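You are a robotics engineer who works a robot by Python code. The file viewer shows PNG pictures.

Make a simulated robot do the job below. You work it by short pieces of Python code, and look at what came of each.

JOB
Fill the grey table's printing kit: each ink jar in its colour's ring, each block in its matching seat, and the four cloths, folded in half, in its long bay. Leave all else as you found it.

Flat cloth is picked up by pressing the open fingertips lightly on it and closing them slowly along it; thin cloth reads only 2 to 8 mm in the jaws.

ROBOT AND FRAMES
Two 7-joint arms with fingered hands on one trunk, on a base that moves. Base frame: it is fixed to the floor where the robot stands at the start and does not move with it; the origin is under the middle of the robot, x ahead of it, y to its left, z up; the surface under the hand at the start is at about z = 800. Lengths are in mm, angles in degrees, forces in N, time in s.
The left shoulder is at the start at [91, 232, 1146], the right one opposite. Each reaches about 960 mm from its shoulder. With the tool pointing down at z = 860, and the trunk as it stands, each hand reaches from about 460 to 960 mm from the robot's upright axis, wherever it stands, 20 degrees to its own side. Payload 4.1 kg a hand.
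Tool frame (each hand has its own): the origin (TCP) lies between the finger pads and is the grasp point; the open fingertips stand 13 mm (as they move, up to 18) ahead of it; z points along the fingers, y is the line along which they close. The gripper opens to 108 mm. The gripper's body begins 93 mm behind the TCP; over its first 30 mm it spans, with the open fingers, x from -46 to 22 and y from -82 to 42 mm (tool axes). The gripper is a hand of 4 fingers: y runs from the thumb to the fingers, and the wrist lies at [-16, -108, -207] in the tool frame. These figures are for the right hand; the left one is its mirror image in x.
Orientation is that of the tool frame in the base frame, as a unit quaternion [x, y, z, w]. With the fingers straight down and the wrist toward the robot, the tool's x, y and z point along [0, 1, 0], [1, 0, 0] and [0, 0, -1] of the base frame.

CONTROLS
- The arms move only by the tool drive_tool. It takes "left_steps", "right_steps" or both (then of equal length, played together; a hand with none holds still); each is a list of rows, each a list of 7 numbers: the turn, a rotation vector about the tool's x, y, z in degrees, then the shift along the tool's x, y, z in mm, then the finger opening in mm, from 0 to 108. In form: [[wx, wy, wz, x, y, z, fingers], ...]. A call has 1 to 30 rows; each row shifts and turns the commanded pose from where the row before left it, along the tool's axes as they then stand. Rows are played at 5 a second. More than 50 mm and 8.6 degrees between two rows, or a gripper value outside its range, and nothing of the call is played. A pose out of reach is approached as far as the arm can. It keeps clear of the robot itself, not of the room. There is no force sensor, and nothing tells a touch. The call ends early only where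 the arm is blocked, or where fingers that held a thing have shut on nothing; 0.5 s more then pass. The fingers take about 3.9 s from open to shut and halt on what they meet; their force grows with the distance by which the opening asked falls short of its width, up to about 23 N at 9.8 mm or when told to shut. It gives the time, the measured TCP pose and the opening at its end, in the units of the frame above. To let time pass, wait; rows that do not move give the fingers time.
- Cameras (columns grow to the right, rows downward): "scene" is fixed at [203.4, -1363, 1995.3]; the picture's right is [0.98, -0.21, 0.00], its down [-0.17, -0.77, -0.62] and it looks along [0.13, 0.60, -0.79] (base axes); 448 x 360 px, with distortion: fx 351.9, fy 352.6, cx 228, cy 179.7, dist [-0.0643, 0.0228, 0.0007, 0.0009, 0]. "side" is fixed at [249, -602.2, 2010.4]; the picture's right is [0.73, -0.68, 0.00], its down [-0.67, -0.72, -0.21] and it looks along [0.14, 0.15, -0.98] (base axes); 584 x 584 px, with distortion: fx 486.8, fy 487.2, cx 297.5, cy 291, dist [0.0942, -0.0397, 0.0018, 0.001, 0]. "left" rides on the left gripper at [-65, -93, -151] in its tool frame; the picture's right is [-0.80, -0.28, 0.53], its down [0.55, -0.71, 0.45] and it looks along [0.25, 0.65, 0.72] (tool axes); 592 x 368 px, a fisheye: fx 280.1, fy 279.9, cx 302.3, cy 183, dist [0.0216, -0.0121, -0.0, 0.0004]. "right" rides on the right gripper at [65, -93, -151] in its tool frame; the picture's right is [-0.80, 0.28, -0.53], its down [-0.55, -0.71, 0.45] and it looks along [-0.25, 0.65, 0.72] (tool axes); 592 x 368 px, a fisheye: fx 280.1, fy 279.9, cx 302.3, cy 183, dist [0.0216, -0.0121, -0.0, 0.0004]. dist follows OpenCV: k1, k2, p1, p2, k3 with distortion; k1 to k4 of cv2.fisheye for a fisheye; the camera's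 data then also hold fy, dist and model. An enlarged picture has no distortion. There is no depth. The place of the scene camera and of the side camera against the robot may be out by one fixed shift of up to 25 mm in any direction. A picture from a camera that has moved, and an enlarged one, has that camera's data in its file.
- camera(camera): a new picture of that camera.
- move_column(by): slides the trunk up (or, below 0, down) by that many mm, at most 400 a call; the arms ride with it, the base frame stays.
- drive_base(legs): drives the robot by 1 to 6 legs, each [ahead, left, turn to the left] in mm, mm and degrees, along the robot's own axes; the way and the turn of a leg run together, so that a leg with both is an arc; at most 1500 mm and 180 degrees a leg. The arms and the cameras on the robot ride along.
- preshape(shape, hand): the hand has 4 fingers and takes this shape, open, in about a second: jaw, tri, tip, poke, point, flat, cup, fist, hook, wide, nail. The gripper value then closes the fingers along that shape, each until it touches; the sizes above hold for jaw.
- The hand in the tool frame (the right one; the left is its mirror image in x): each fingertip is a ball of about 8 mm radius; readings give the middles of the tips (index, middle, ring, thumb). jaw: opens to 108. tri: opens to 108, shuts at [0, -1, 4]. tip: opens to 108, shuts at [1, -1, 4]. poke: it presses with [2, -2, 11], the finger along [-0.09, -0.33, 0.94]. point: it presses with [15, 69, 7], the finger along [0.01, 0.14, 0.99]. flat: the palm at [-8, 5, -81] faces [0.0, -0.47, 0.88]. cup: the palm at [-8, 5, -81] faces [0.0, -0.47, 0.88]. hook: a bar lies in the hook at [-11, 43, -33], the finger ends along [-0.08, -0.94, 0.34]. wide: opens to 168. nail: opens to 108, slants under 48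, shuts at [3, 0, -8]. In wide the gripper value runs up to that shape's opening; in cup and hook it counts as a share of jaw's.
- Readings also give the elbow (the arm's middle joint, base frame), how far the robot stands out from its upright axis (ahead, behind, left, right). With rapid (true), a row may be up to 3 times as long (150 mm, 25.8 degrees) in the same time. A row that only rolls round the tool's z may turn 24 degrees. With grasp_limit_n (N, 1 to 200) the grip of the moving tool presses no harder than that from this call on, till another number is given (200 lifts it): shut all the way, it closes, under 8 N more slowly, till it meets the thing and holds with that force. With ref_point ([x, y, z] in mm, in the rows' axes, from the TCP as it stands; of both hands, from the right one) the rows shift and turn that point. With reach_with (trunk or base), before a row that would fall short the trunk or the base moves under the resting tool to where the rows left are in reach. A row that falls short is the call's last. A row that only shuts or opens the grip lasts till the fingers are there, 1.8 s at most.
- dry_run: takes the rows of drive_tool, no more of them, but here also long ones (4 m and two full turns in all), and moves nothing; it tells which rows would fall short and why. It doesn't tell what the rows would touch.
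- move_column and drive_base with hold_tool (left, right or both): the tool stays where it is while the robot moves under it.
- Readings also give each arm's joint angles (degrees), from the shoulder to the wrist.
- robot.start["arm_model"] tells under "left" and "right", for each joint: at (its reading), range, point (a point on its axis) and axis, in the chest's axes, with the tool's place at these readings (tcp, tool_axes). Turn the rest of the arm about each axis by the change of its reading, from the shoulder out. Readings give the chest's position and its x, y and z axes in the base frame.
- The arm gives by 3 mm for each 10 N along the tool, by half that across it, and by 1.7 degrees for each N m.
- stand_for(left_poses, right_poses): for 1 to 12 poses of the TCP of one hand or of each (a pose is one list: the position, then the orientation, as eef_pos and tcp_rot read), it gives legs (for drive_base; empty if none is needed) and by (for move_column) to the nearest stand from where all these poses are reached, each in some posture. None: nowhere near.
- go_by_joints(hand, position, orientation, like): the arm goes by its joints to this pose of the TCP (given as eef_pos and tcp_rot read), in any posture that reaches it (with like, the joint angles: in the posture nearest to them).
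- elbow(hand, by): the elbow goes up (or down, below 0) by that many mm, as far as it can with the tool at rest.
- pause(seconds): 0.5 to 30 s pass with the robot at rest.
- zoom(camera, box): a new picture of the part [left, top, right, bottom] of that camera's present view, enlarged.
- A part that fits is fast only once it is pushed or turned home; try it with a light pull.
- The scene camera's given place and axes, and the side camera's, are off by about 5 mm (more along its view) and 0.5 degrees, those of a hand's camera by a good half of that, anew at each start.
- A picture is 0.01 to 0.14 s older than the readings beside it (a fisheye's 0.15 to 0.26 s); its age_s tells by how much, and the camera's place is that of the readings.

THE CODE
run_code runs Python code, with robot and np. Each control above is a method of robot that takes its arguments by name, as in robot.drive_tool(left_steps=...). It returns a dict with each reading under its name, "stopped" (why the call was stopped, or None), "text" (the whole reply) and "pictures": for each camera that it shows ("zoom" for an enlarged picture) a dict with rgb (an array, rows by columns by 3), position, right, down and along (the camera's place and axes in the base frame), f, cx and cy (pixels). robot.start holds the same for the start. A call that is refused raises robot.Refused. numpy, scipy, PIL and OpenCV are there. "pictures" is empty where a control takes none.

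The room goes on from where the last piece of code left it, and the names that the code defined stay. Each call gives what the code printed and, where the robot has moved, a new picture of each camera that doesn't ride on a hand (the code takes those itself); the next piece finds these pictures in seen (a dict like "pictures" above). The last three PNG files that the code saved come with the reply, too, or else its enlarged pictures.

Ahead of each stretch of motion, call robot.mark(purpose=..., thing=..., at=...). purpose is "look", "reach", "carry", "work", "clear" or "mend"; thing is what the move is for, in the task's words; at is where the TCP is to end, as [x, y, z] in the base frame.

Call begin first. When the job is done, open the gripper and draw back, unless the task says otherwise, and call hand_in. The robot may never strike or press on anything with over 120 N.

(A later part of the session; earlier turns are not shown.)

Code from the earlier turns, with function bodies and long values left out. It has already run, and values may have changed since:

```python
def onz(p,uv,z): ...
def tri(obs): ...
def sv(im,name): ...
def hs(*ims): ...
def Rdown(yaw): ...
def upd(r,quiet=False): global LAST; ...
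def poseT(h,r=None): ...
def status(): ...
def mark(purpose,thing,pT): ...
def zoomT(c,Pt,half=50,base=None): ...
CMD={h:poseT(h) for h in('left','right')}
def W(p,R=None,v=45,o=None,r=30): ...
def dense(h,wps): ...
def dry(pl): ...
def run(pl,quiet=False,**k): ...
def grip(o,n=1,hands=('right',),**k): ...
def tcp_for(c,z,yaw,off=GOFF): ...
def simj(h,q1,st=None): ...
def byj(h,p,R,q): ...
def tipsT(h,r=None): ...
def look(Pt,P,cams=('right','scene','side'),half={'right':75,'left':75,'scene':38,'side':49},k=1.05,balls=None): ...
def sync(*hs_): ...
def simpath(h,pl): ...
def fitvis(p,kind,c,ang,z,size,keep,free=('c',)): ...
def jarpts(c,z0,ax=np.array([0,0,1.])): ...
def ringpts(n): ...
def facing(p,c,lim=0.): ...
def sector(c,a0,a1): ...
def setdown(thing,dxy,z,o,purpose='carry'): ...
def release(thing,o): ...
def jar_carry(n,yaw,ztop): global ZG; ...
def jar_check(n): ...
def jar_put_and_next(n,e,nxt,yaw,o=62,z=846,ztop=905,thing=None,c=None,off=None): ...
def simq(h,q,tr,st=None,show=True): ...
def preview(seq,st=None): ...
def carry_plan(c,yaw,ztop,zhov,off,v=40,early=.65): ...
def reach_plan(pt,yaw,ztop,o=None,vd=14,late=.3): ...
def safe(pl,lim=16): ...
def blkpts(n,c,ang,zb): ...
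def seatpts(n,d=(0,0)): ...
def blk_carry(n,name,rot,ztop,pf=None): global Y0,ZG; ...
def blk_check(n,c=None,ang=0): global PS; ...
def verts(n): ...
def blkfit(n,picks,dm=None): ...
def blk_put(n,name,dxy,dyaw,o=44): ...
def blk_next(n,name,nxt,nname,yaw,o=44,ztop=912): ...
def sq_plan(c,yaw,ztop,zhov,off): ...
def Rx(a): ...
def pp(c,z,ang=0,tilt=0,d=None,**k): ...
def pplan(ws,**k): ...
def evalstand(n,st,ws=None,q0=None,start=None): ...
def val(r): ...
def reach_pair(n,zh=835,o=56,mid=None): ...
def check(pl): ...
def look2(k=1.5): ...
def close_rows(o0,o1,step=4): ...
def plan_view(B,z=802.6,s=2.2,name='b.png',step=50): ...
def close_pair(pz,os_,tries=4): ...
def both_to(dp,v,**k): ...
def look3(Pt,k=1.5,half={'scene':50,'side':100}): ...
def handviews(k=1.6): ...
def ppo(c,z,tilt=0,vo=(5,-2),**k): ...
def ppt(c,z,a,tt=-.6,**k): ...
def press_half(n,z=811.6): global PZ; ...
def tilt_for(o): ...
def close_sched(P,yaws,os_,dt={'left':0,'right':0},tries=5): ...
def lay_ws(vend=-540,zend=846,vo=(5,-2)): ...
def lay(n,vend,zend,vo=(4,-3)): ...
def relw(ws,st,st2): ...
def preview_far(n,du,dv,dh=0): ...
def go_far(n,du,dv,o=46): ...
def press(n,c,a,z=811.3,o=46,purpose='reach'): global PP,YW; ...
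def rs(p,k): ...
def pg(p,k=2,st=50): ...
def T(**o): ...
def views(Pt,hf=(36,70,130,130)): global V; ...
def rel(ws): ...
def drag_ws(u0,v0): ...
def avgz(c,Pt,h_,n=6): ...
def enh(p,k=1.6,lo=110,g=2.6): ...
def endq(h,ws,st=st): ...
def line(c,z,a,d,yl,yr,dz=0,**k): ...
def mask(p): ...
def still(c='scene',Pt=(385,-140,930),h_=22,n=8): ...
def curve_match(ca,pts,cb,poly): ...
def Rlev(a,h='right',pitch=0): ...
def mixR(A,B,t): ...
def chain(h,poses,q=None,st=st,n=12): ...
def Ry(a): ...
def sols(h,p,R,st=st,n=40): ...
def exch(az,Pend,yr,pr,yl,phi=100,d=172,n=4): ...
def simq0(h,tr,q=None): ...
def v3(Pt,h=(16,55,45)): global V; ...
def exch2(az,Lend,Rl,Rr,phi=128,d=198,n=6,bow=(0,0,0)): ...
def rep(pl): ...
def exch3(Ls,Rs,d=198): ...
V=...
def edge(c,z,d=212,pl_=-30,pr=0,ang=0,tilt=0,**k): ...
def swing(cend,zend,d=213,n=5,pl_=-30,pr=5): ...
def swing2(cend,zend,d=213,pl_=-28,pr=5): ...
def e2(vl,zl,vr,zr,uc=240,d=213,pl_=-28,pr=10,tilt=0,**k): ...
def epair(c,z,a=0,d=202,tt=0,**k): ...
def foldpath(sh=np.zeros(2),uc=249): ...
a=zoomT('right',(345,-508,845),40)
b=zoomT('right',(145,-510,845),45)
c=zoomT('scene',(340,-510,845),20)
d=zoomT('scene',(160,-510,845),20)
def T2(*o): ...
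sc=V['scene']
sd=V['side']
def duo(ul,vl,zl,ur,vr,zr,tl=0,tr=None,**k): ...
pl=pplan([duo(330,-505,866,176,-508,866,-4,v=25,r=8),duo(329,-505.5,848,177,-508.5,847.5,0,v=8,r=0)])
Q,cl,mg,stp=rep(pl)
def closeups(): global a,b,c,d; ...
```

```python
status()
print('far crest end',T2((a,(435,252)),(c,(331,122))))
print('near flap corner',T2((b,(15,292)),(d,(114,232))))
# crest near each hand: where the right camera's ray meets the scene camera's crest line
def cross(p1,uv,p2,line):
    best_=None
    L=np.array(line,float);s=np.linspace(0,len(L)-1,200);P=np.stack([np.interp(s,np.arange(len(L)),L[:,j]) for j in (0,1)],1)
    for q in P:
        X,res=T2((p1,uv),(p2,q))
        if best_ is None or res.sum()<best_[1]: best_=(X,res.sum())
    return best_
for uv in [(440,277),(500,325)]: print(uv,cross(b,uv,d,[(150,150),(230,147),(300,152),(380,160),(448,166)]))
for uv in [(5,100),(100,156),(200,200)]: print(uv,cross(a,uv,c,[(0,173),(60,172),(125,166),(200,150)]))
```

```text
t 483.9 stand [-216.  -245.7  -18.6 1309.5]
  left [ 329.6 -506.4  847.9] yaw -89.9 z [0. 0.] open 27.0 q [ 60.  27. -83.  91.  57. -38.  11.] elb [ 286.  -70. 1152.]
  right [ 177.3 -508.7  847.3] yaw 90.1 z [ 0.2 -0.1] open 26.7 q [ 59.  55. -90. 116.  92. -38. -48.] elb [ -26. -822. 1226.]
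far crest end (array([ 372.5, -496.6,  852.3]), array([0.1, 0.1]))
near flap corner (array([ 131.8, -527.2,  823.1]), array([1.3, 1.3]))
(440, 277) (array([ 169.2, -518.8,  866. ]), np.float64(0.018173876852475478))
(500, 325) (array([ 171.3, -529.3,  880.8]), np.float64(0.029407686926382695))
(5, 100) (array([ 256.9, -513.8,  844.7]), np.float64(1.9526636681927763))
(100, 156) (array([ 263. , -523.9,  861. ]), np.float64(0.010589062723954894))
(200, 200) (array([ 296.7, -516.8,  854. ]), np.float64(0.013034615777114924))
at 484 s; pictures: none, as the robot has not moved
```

```python
mark('mend','blue cloth',(253,-527,864))
grip(0,1,hands=('left','right'))
pl=pplan([duo(329,-505.5,863,177,-508.5,861,-4,v=10,r=5),duo(329,-527,866,177,-527,863,-12,v=12,r=0)],acc=6)
Q,cl,mg,stp=rep(pl);print(stp)
assert cl.min()>35 and mg>2.5 and stp<16
run(pl)
closeups()
plan_view((80,420,-620,-390),z=835,s=2.8,name='c.png')
```

```text
left err [-0.7 -1.1 -0.3] [-0.1  0.1  0.1]
  right err [ 0.7 -0.4  0.1] [-0.1 -0.4  0.1]
t 486.2 stand [-216.  -245.7  -18.6 1309.4]
  left [ 328.3 -506.6  847.7] yaw -89.9 z [-0.1 -0.1] open 0.0 q [ 60.  27. -83.  91.  57. -38.  11.] elb [ 285.  -71. 1151.]
  right [ 177.7 -508.9  847.6] yaw 90.1 z [ 0.4 -0.1] open 0.0 q [ 59.  55. -90. 116.  92. -38. -48.] elb [ -26. -822. 1227.]
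  n 7 step [1. 1. 1. 1. 1. 2. 0.] min [ 55.  27. -83.  91.  53. -38.  10.] max [ 60.  29. -80.  93.  57. -28.  11.] err 0.2 end [ 55.  28. -80.  92.  53. -28.  10.]
  n 7 step [1. 0. 1. 1. 3. 1. 4.] min [ 59.  55. -94. 116.  78. -44. -48.] max [ 64.  55. -90. 121.  92. -38. -32.] err 0.1 end [ 64.  55. -94. 121.  78. -44. -32.]
  clear [ 62 245 357] margin [50, 23]
3.571824105655722
  left err [-0.4 -0.6 -0.7] [0.1 0.2 0.3]
  right err [ 1.1 -0.6  0.1] [-0.1  0.   0.3]
t 488.2 stand [-216.  -245.7  -18.6 1309.4]
  left [ 328.6 -527.6  865.3] yaw -89.7 z [ -0.1 -11.8] open 0.0 q [ 55.  28. -79.  92.  53. -28.  10.] elb [ 273.  -50. 1128.]
  right [ 178.1 -527.6  863.1] yaw 90.3 z [  0. -12.] open 0.0 q [ 64.  55. -93. 121.  77. -45. -32.] elb [ -12. -819. 1246.]
[[ 319.4 -531.9  860.6]
 [ 335.1 -531.1  861.4]
 [ 355.4 -527.   863.5]
 [ 327.7 -519.6  858.9]] [[ 168.3 -524.4  857.2]
 [ 185.3 -525.5  856.9]
 [ 205.  -526.4  862.2]
 [ 177.7 -535.   860.5]]
at 488 s; pictures: scene, side, b.png, a.png, c.png
```

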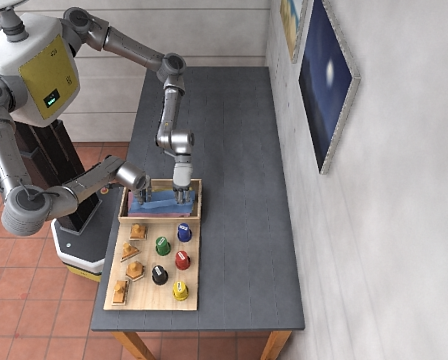

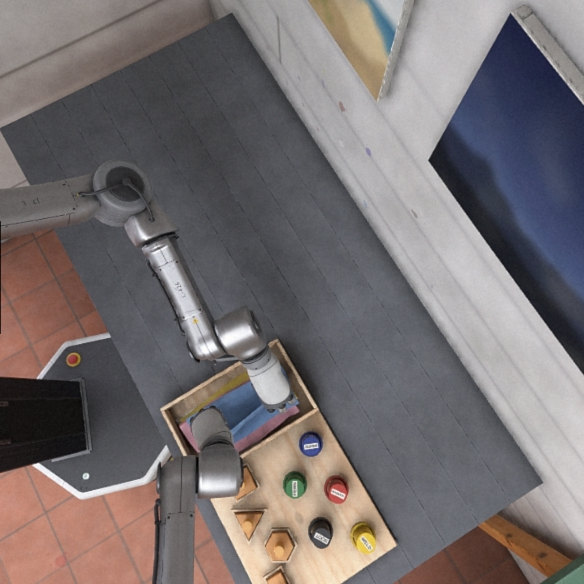

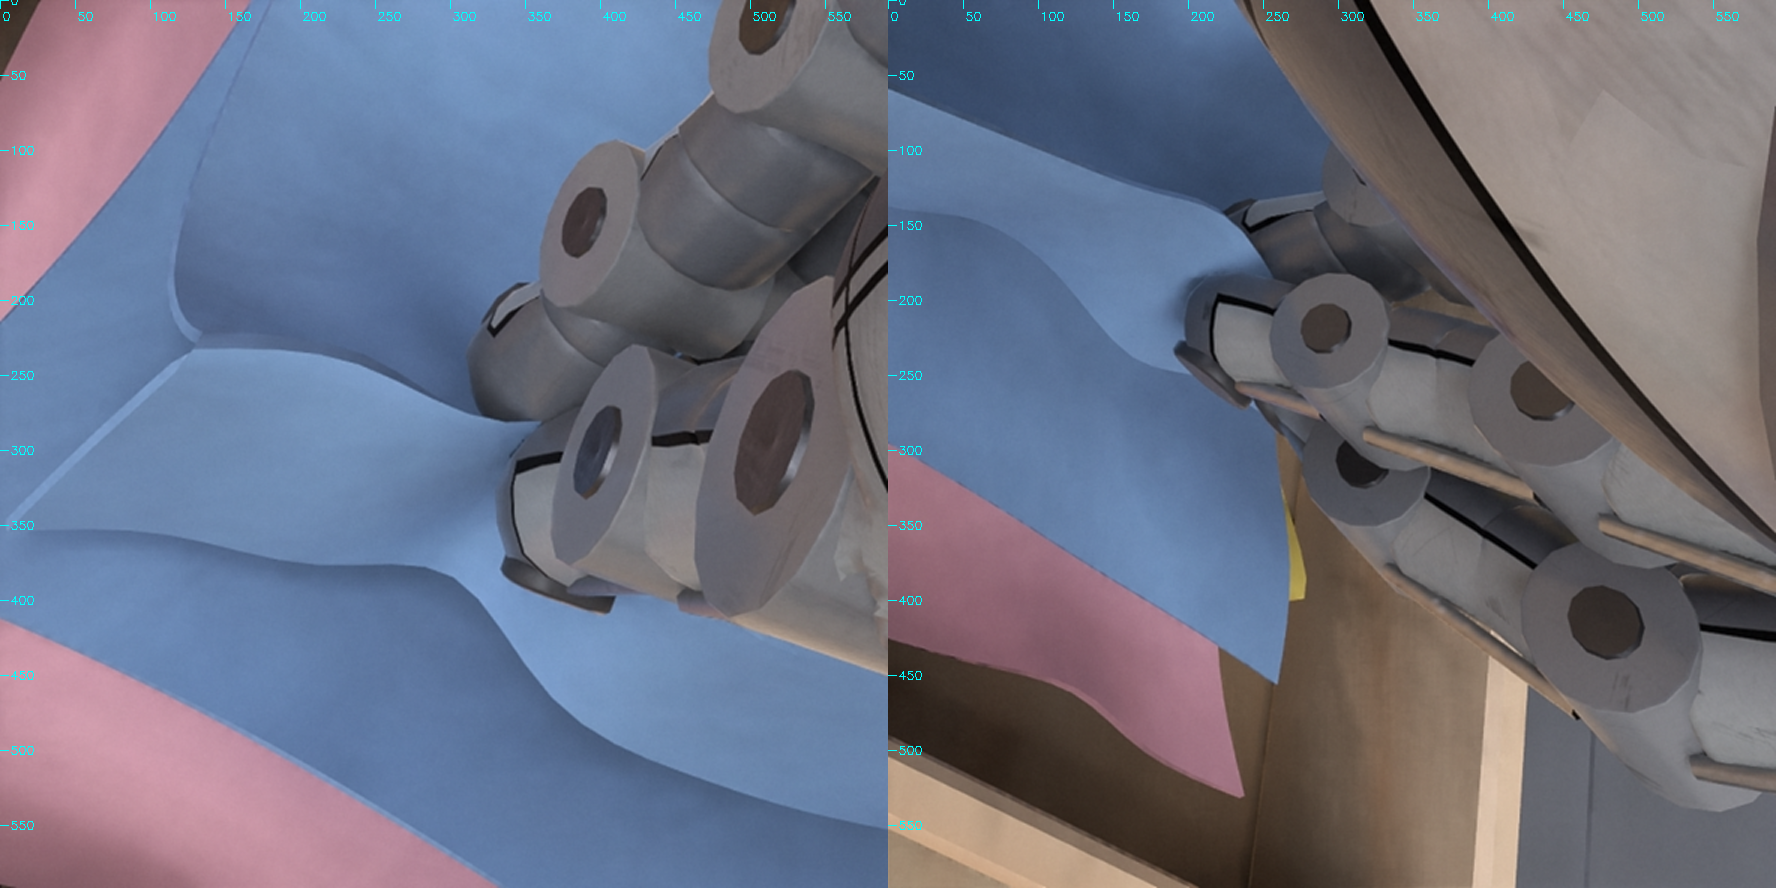

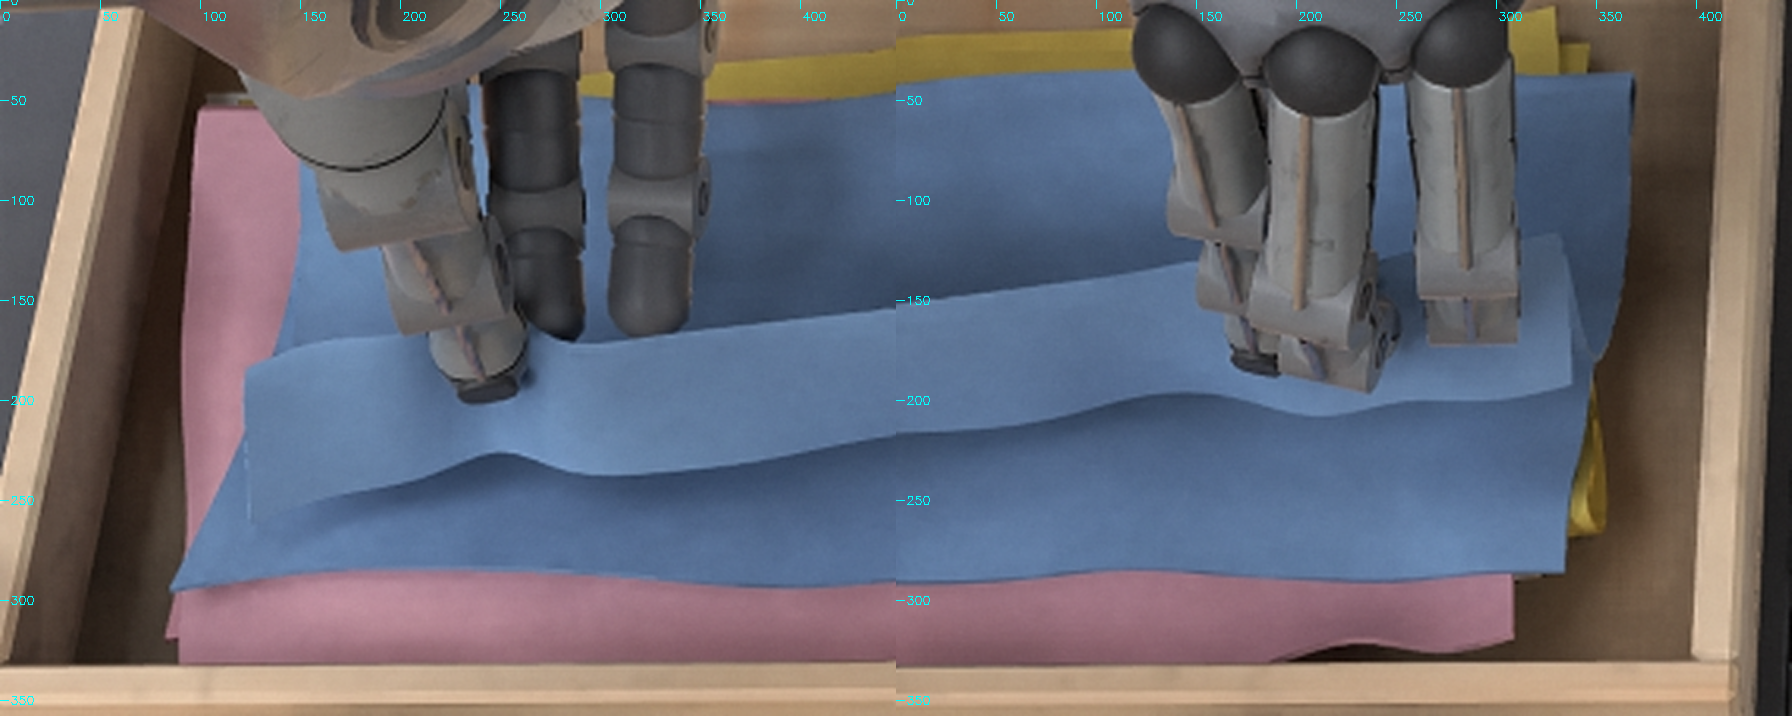

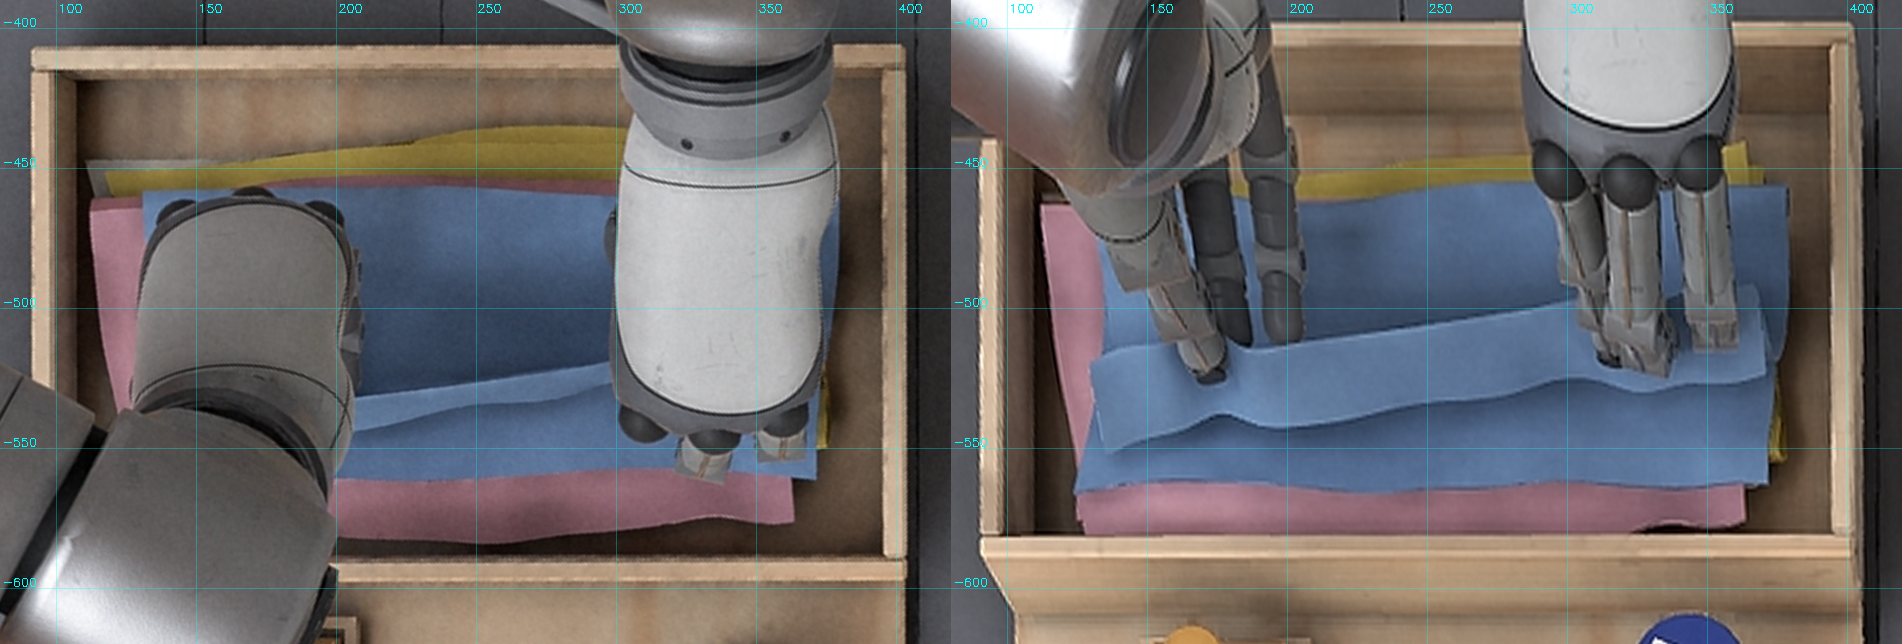

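```python
print('near flap corner',T2((b,(3,352)),(d,(125,263))))
mark('mend','blue cloth',(253,-524,842))
pl=pplan([duo(329,-537,864,177,-531,861,-14,v=8,r=3),duo(329,-537,855,177,-531,852,-14,v=6,r=3),duo(329,-528,844,177,-521,841,-4,-2,v=7,r=0)],acc=5)
Q,cl,mg,stp=rep(pl);print(stp)
assert cl.min()>35 and mg>2.5 and stp<16
run(pl)
closeups()
plan_view((80,420,-620,-390),z=832,s=2.8,name='c.png')
```

```text
near flap corner (array([ 136.1, -556.7,  838.7]), array([1.3, 1.3]))
  n 14 step [0. 1. 0. 1. 0. 1. 1.] min [ 54.  25. -82.  87.  53. -34.   8.] max [ 58.  28. -79.  92.  56. -26.  10.] err 0.1 end [ 58.  25. -82.  87.  56. -34.   9.]
  n 14 step [0. 0. 0. 1. 2. 1. 2.] min [ 59.  54. -94. 115.  75. -46. -48.] max [ 64.  55. -91. 121.  91. -38. -30.] err 0.2 end [ 59.  55. -91. 115.  91. -38. -48.]
  clear [ 61 241 358] margin [48, 23]
1.9960642449151038
  left err [-0.2 -0.8 -0.2] [-0.   0.2  0.1]
  right err [ 1.1 -1.1  0. ] [ 0.2 -0.1  0.1]
t 491.5 stand [-216.  -245.7  -18.6 1309.6]
  left [ 328.8 -528.8  843.8] yaw -89.9 z [-0.1 -4. ] open 0.0 q [ 59.  25. -83.  88.  56. -33.  10.] elb [ 280.  -81. 1143.]
  right [ 178.1 -522.1  841. ] yaw 90.1 z [ 0.1 -1.8] open 0.0 q [ 60.  56. -91. 116.  91. -38. -48.] elb [ -26. -823. 1230.]
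[[ 319.6 -532.4  838.6]
 [ 335.3 -531.8  839.5]
 [ 355.6 -528.   842.1]
 [ 327.4 -520.3  839.4]] [[ 168.4 -519.2  835.8]
 [ 185.3 -519.   835.3]
 [ 205.  -520.9  840.4]
 [ 177.4 -529.3  837.4]]
at 491 s; pictures: scene, side, b.png, a.png, c.png
```

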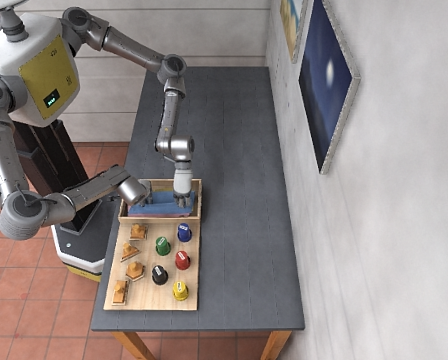

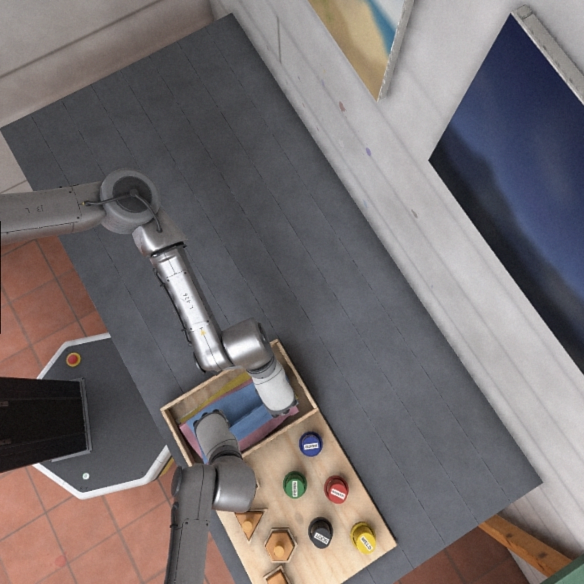

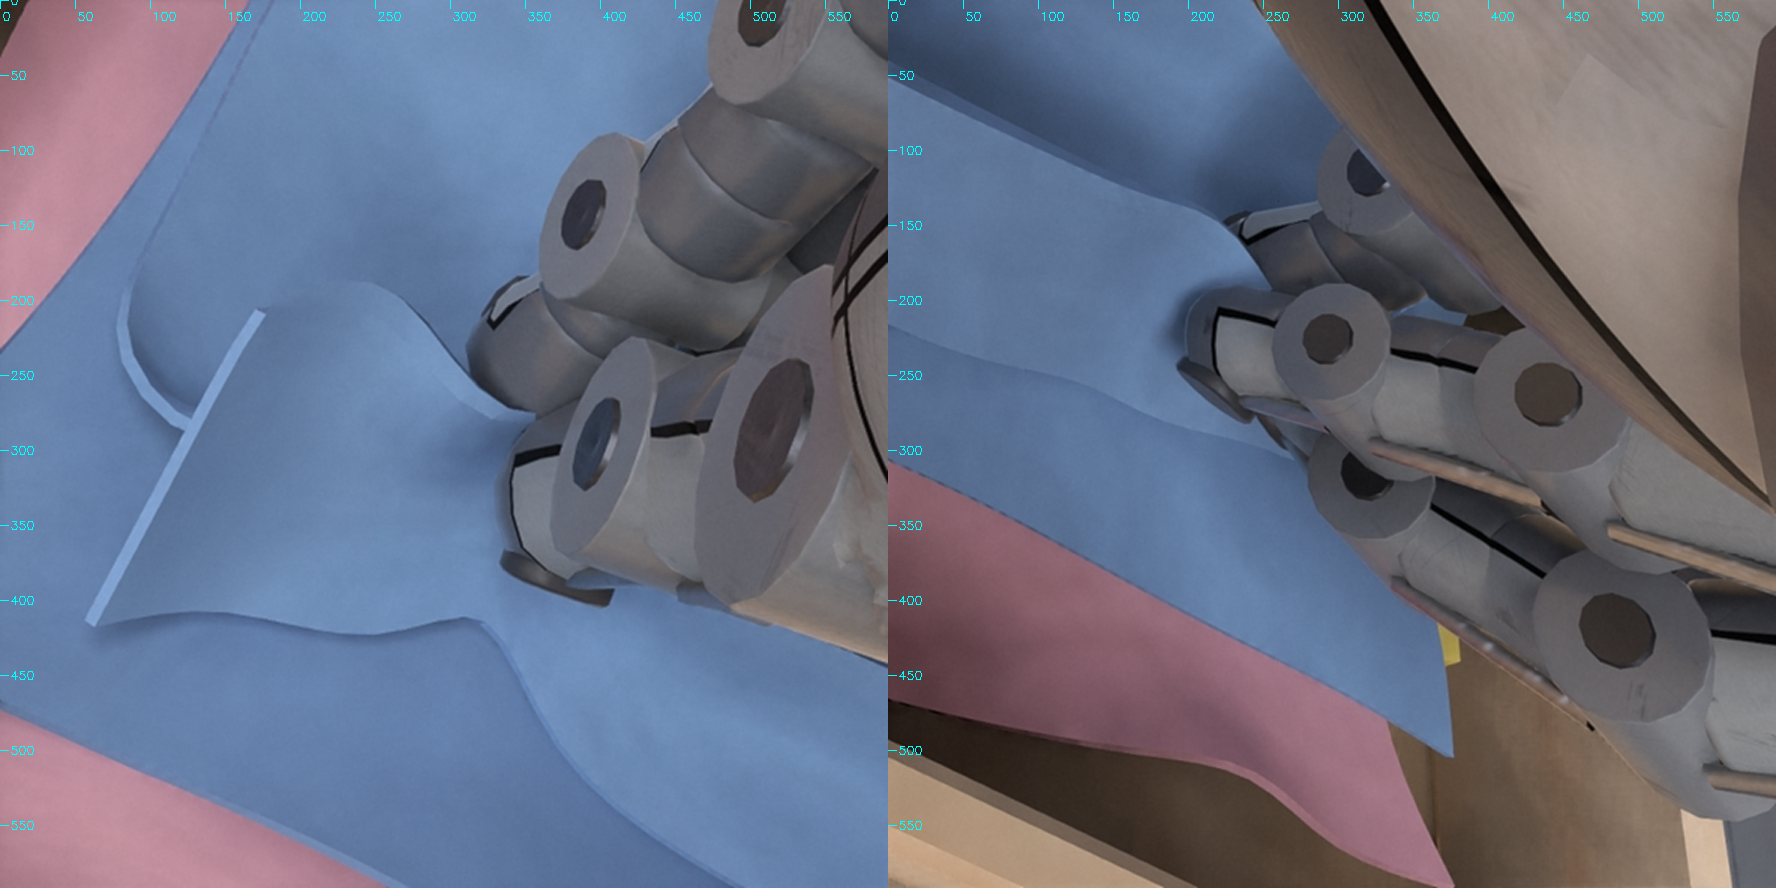

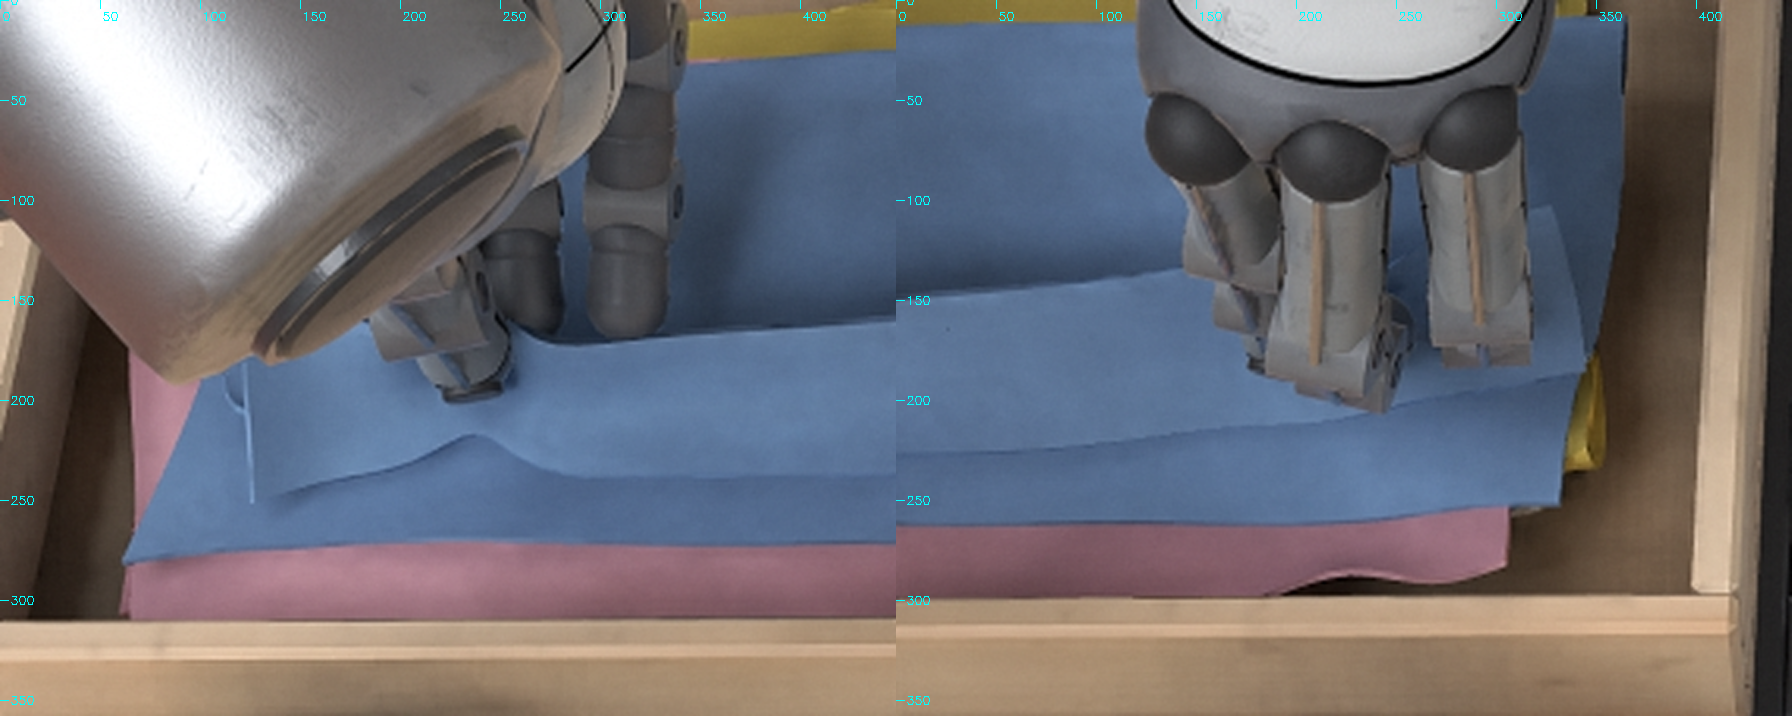

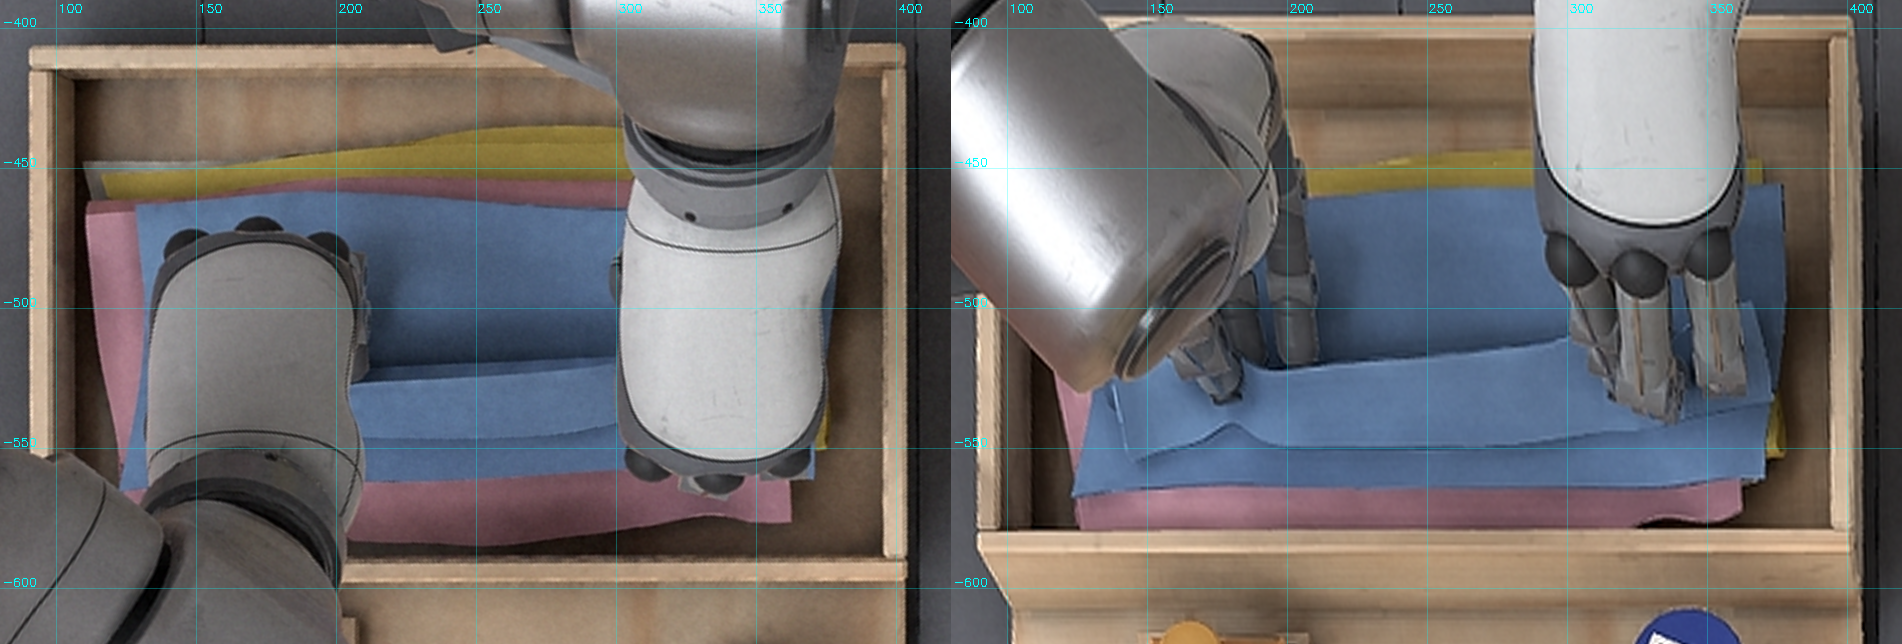

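```python
def dz():
    return {h:(poseT(h)[0]-CMD[h][0]).round(2) for h in('left','right')}
pl=pplan([duo(329,-528,838.5,177,-521,838,-2,1.5,v=4,r=0)],acc=5)
run(pl);print(dz());print(tipsT('left'),tipsT('right'))
```

```text
left err [-0.5 -0.4  0. ] [ 0.1 -0.2  0.4]
  right err [ 0.8 -0.8 -0.2] [-0.1 -0.3  0.1]
t 493.0 stand [-216.  -245.7  -18.6 1309.6]
  left [ 328.5 -528.4  838.5] yaw -89.6 z [ 0.2 -1.9] open 0.0 q [ 60.  24. -84.  87.  56. -35.  11.] elb [ 280.  -88. 1144.]
  right [ 177.8 -521.8  837.8] yaw 90.1 z [0.3 1.4] open 0.0 q [ 58.  56. -89. 114.  97. -37. -55.] elb [ -33. -826. 1223.]
{'left': array([-0.5, -0.4,  0. ]), 'right': array([ 0.8, -0.8, -0.2])}
[[ 319.4 -531.9  833.1]
 [ 335.1 -531.2  834.1]
 [ 355.3 -527.5  837. ]
 [ 327.1 -519.8  834.4]] [[ 168.1 -518.6  832.7]
 [ 185.  -518.3  832.3]
 [ 204.7 -520.5  837.4]
 [ 177.1 -528.7  833.8]]
at 493 s; pictures: scene, side
```

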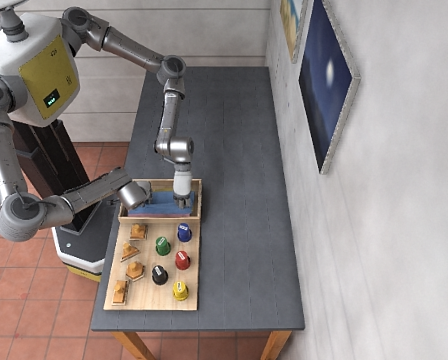

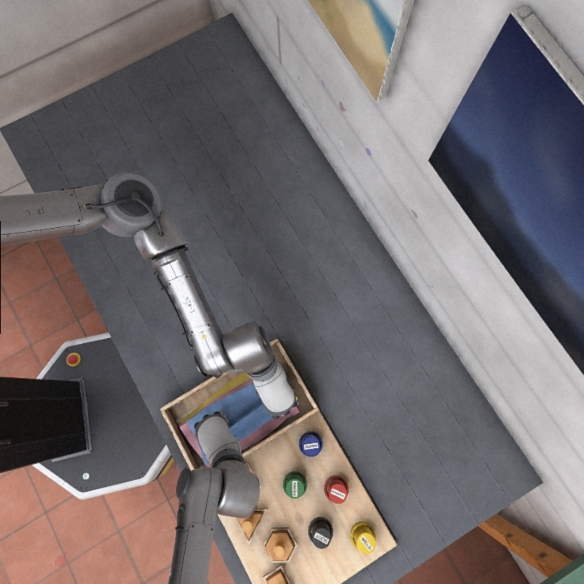

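```python
pl=pplan([duo(329,-528,835.5,177,-521,835,-2,1.5,v=4,r=0)],acc=5)
run(pl,quiet=True);print(dz());print(tipsT('left'),tipsT('right'))
closeups()
```

```text
{'left': array([-0.2, -0.3,  0.5]), 'right': array([ 0.9, -0.7,  0.8])}
[[ 319.7 -531.7  830.6]
 [ 335.3 -531.1  831.6]
 [ 355.6 -527.4  834.5]
 [ 327.4 -519.6  831.9]] [[ 168.2 -518.5  830.7]
 [ 185.1 -518.2  830.3]
 [ 204.8 -520.4  835.3]
 [ 177.2 -528.6  831.8]]
[[ 319.7 -531.7  830.6]
 [ 335.3 -531.1  831.6]
 [ 355.6 -527.4  834.5]
 [ 327.4 -519.6  831.9]] [[ 168.2 -518.5  830.7]
 [ 185.1 -518.2  830.3]
 [ 204.8 -520.4  835.3]
 [ 177.2 -528.6  831.8]]
at 494 s; pictures: scene, side, b.png, a.png
```

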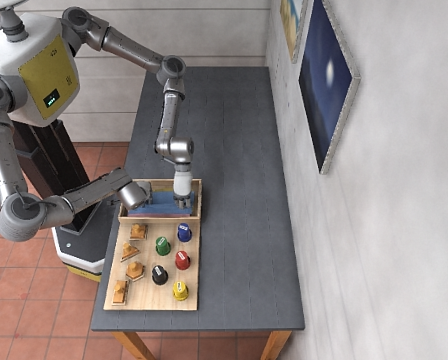

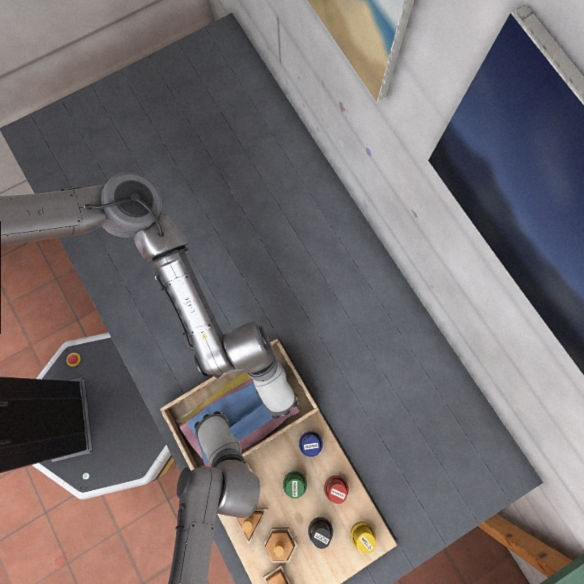

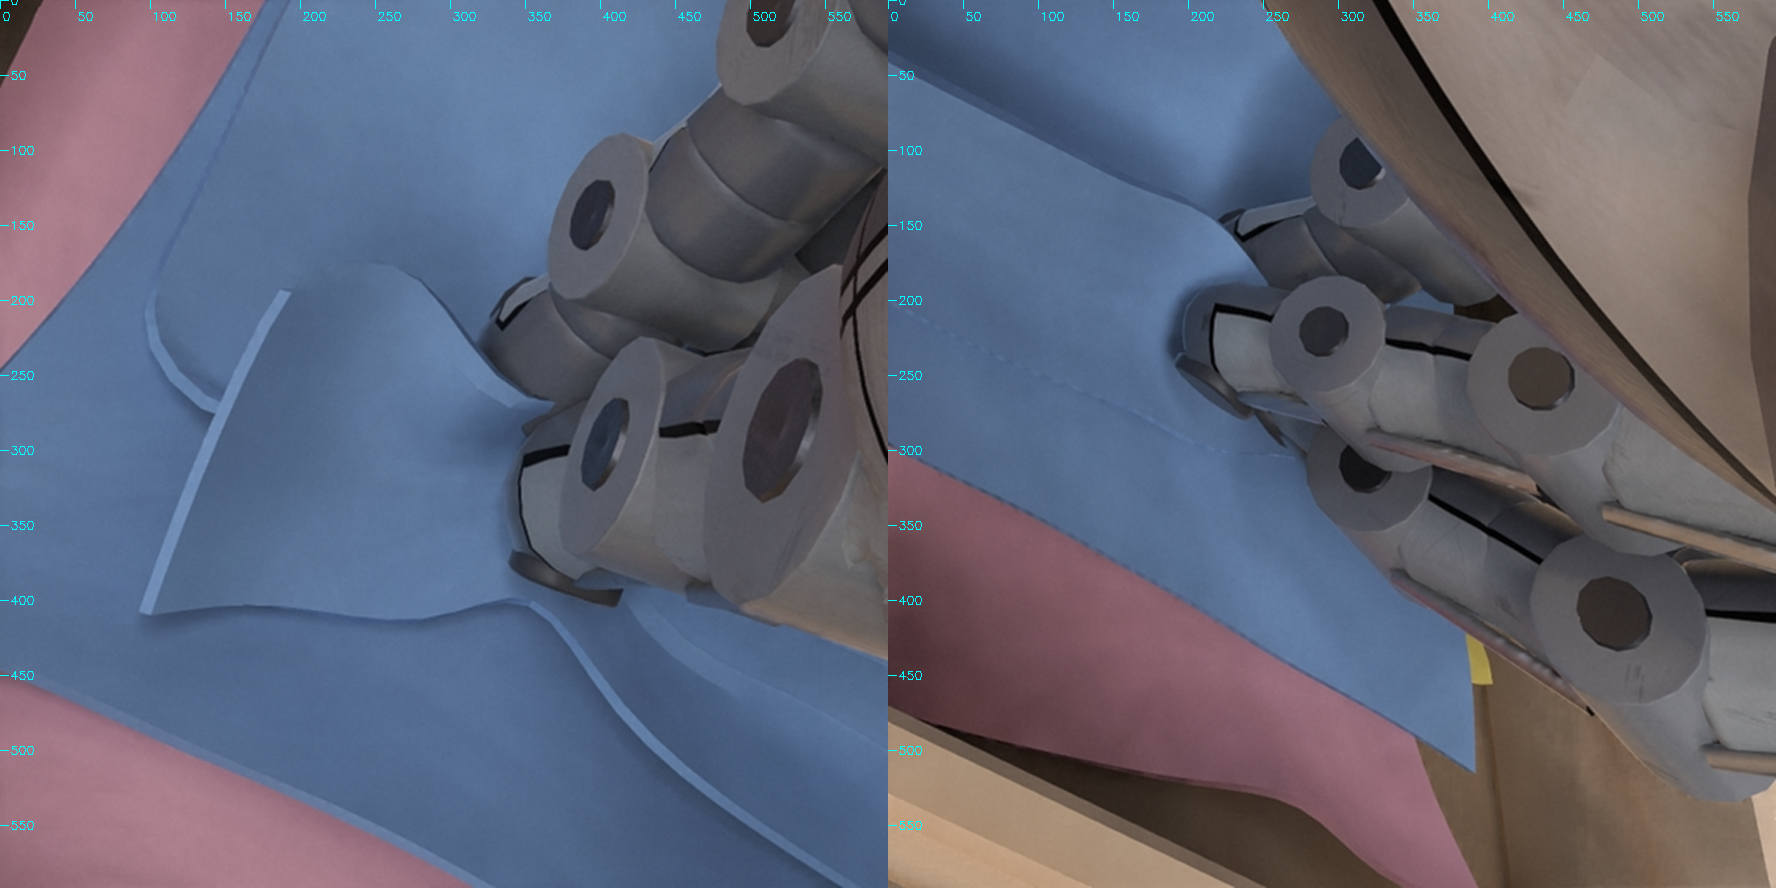

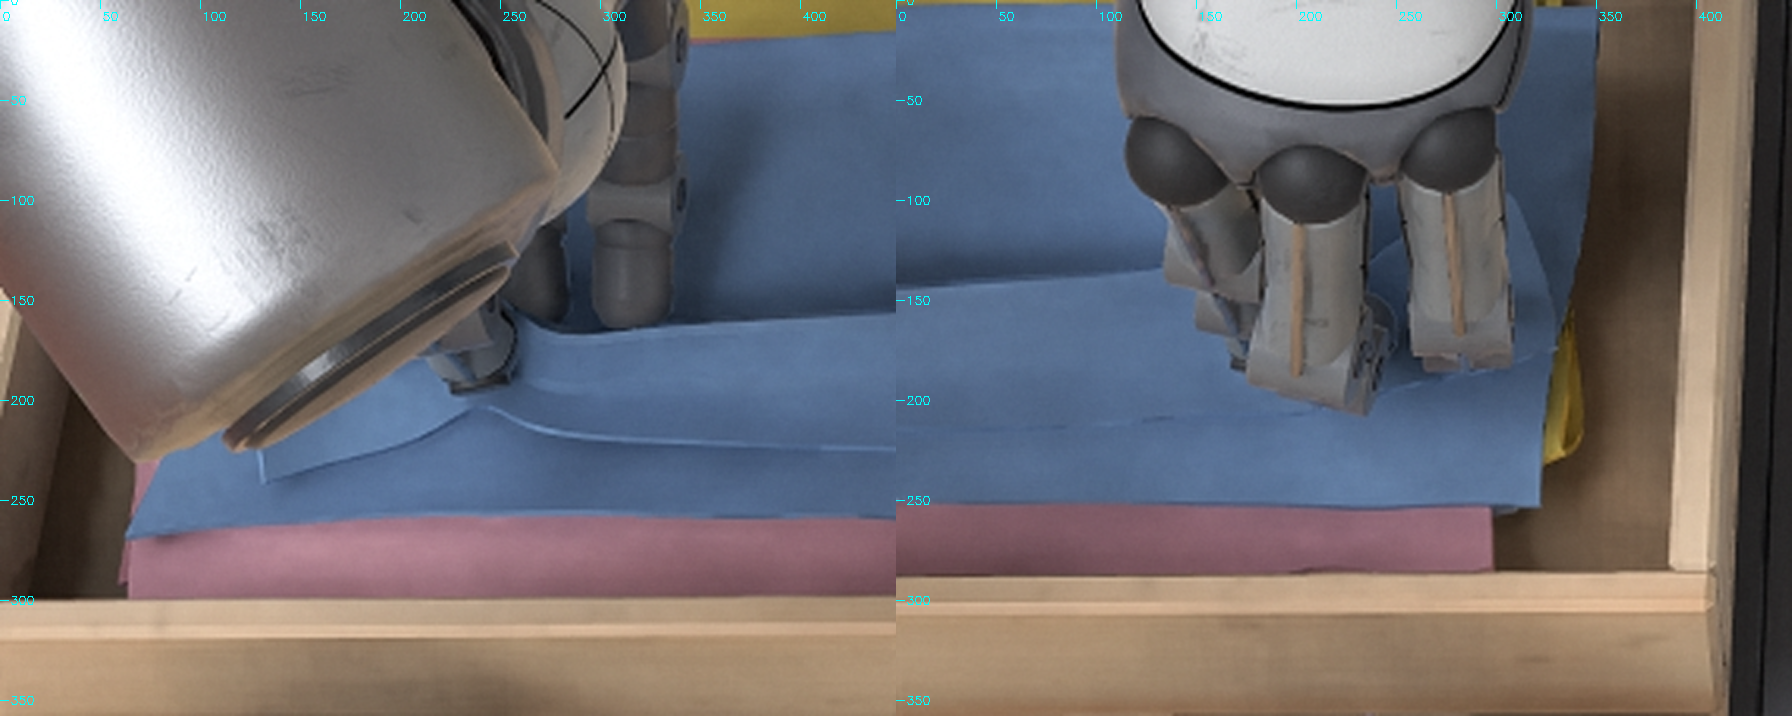

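```python
mark('mend','blue cloth',(253,-519,834))
n=7;pl={'left':[],'right':[]}
for i in range(1,n+1):
    s=i/n
    l,r_=duo(329,-528+4*s,835.5-1.3*s,177,-521+7*s,835-0.8*s,-2+0.5*s,1.5+1*s)
    pl['left'].append((l['p'],l['R'],33));pl['right'].append((r_['p'],r_['R'],33))
run(pl);print(dz())
closeups()
plan_view((80,420,-620,-390),z=830,s=2.8,name='c.png')
```

```text
left err [ 0.6 -0.3 -0.6] [ 0.1 -0.3  0.2]
  right err [ 0.3 -1.1 -0.2] [ 0.  -0.1  0.1]
t 496.2 stand [-216.  -245.7  -18.6 1309.6]
  left [ 329.6 -524.3  833.6] yaw -89.8 z [ 0.3 -1.4] open 33.8 q [ 60.  24. -84.  86.  57. -35.  10.] elb [ 280.  -87. 1144.]
  right [ 177.3 -515.1  834. ] yaw 90.1 z [0.1 2.5] open 28.6 q [ 58.  55. -89. 113.  98. -37. -55.] elb [ -32. -824. 1217.]
{'left': array([ 0.6, -0.3, -0.6]), 'right': array([ 0.3, -1.1, -0.2])}
[[ 321.8 -549.9  830.2]
 [ 339.2 -548.3  829.7]
 [ 357.9 -548.5  834.3]
 [ 331.4 -500.2  830.3]] [[ 167.8 -492.7  830.8]
 [ 186.6 -495.2  830.5]
 [ 204.2 -499.7  833.9]
 [ 177.7 -535.2  831.1]]
at 496 s; pictures: scene, side, b.png, a.png, c.png
```

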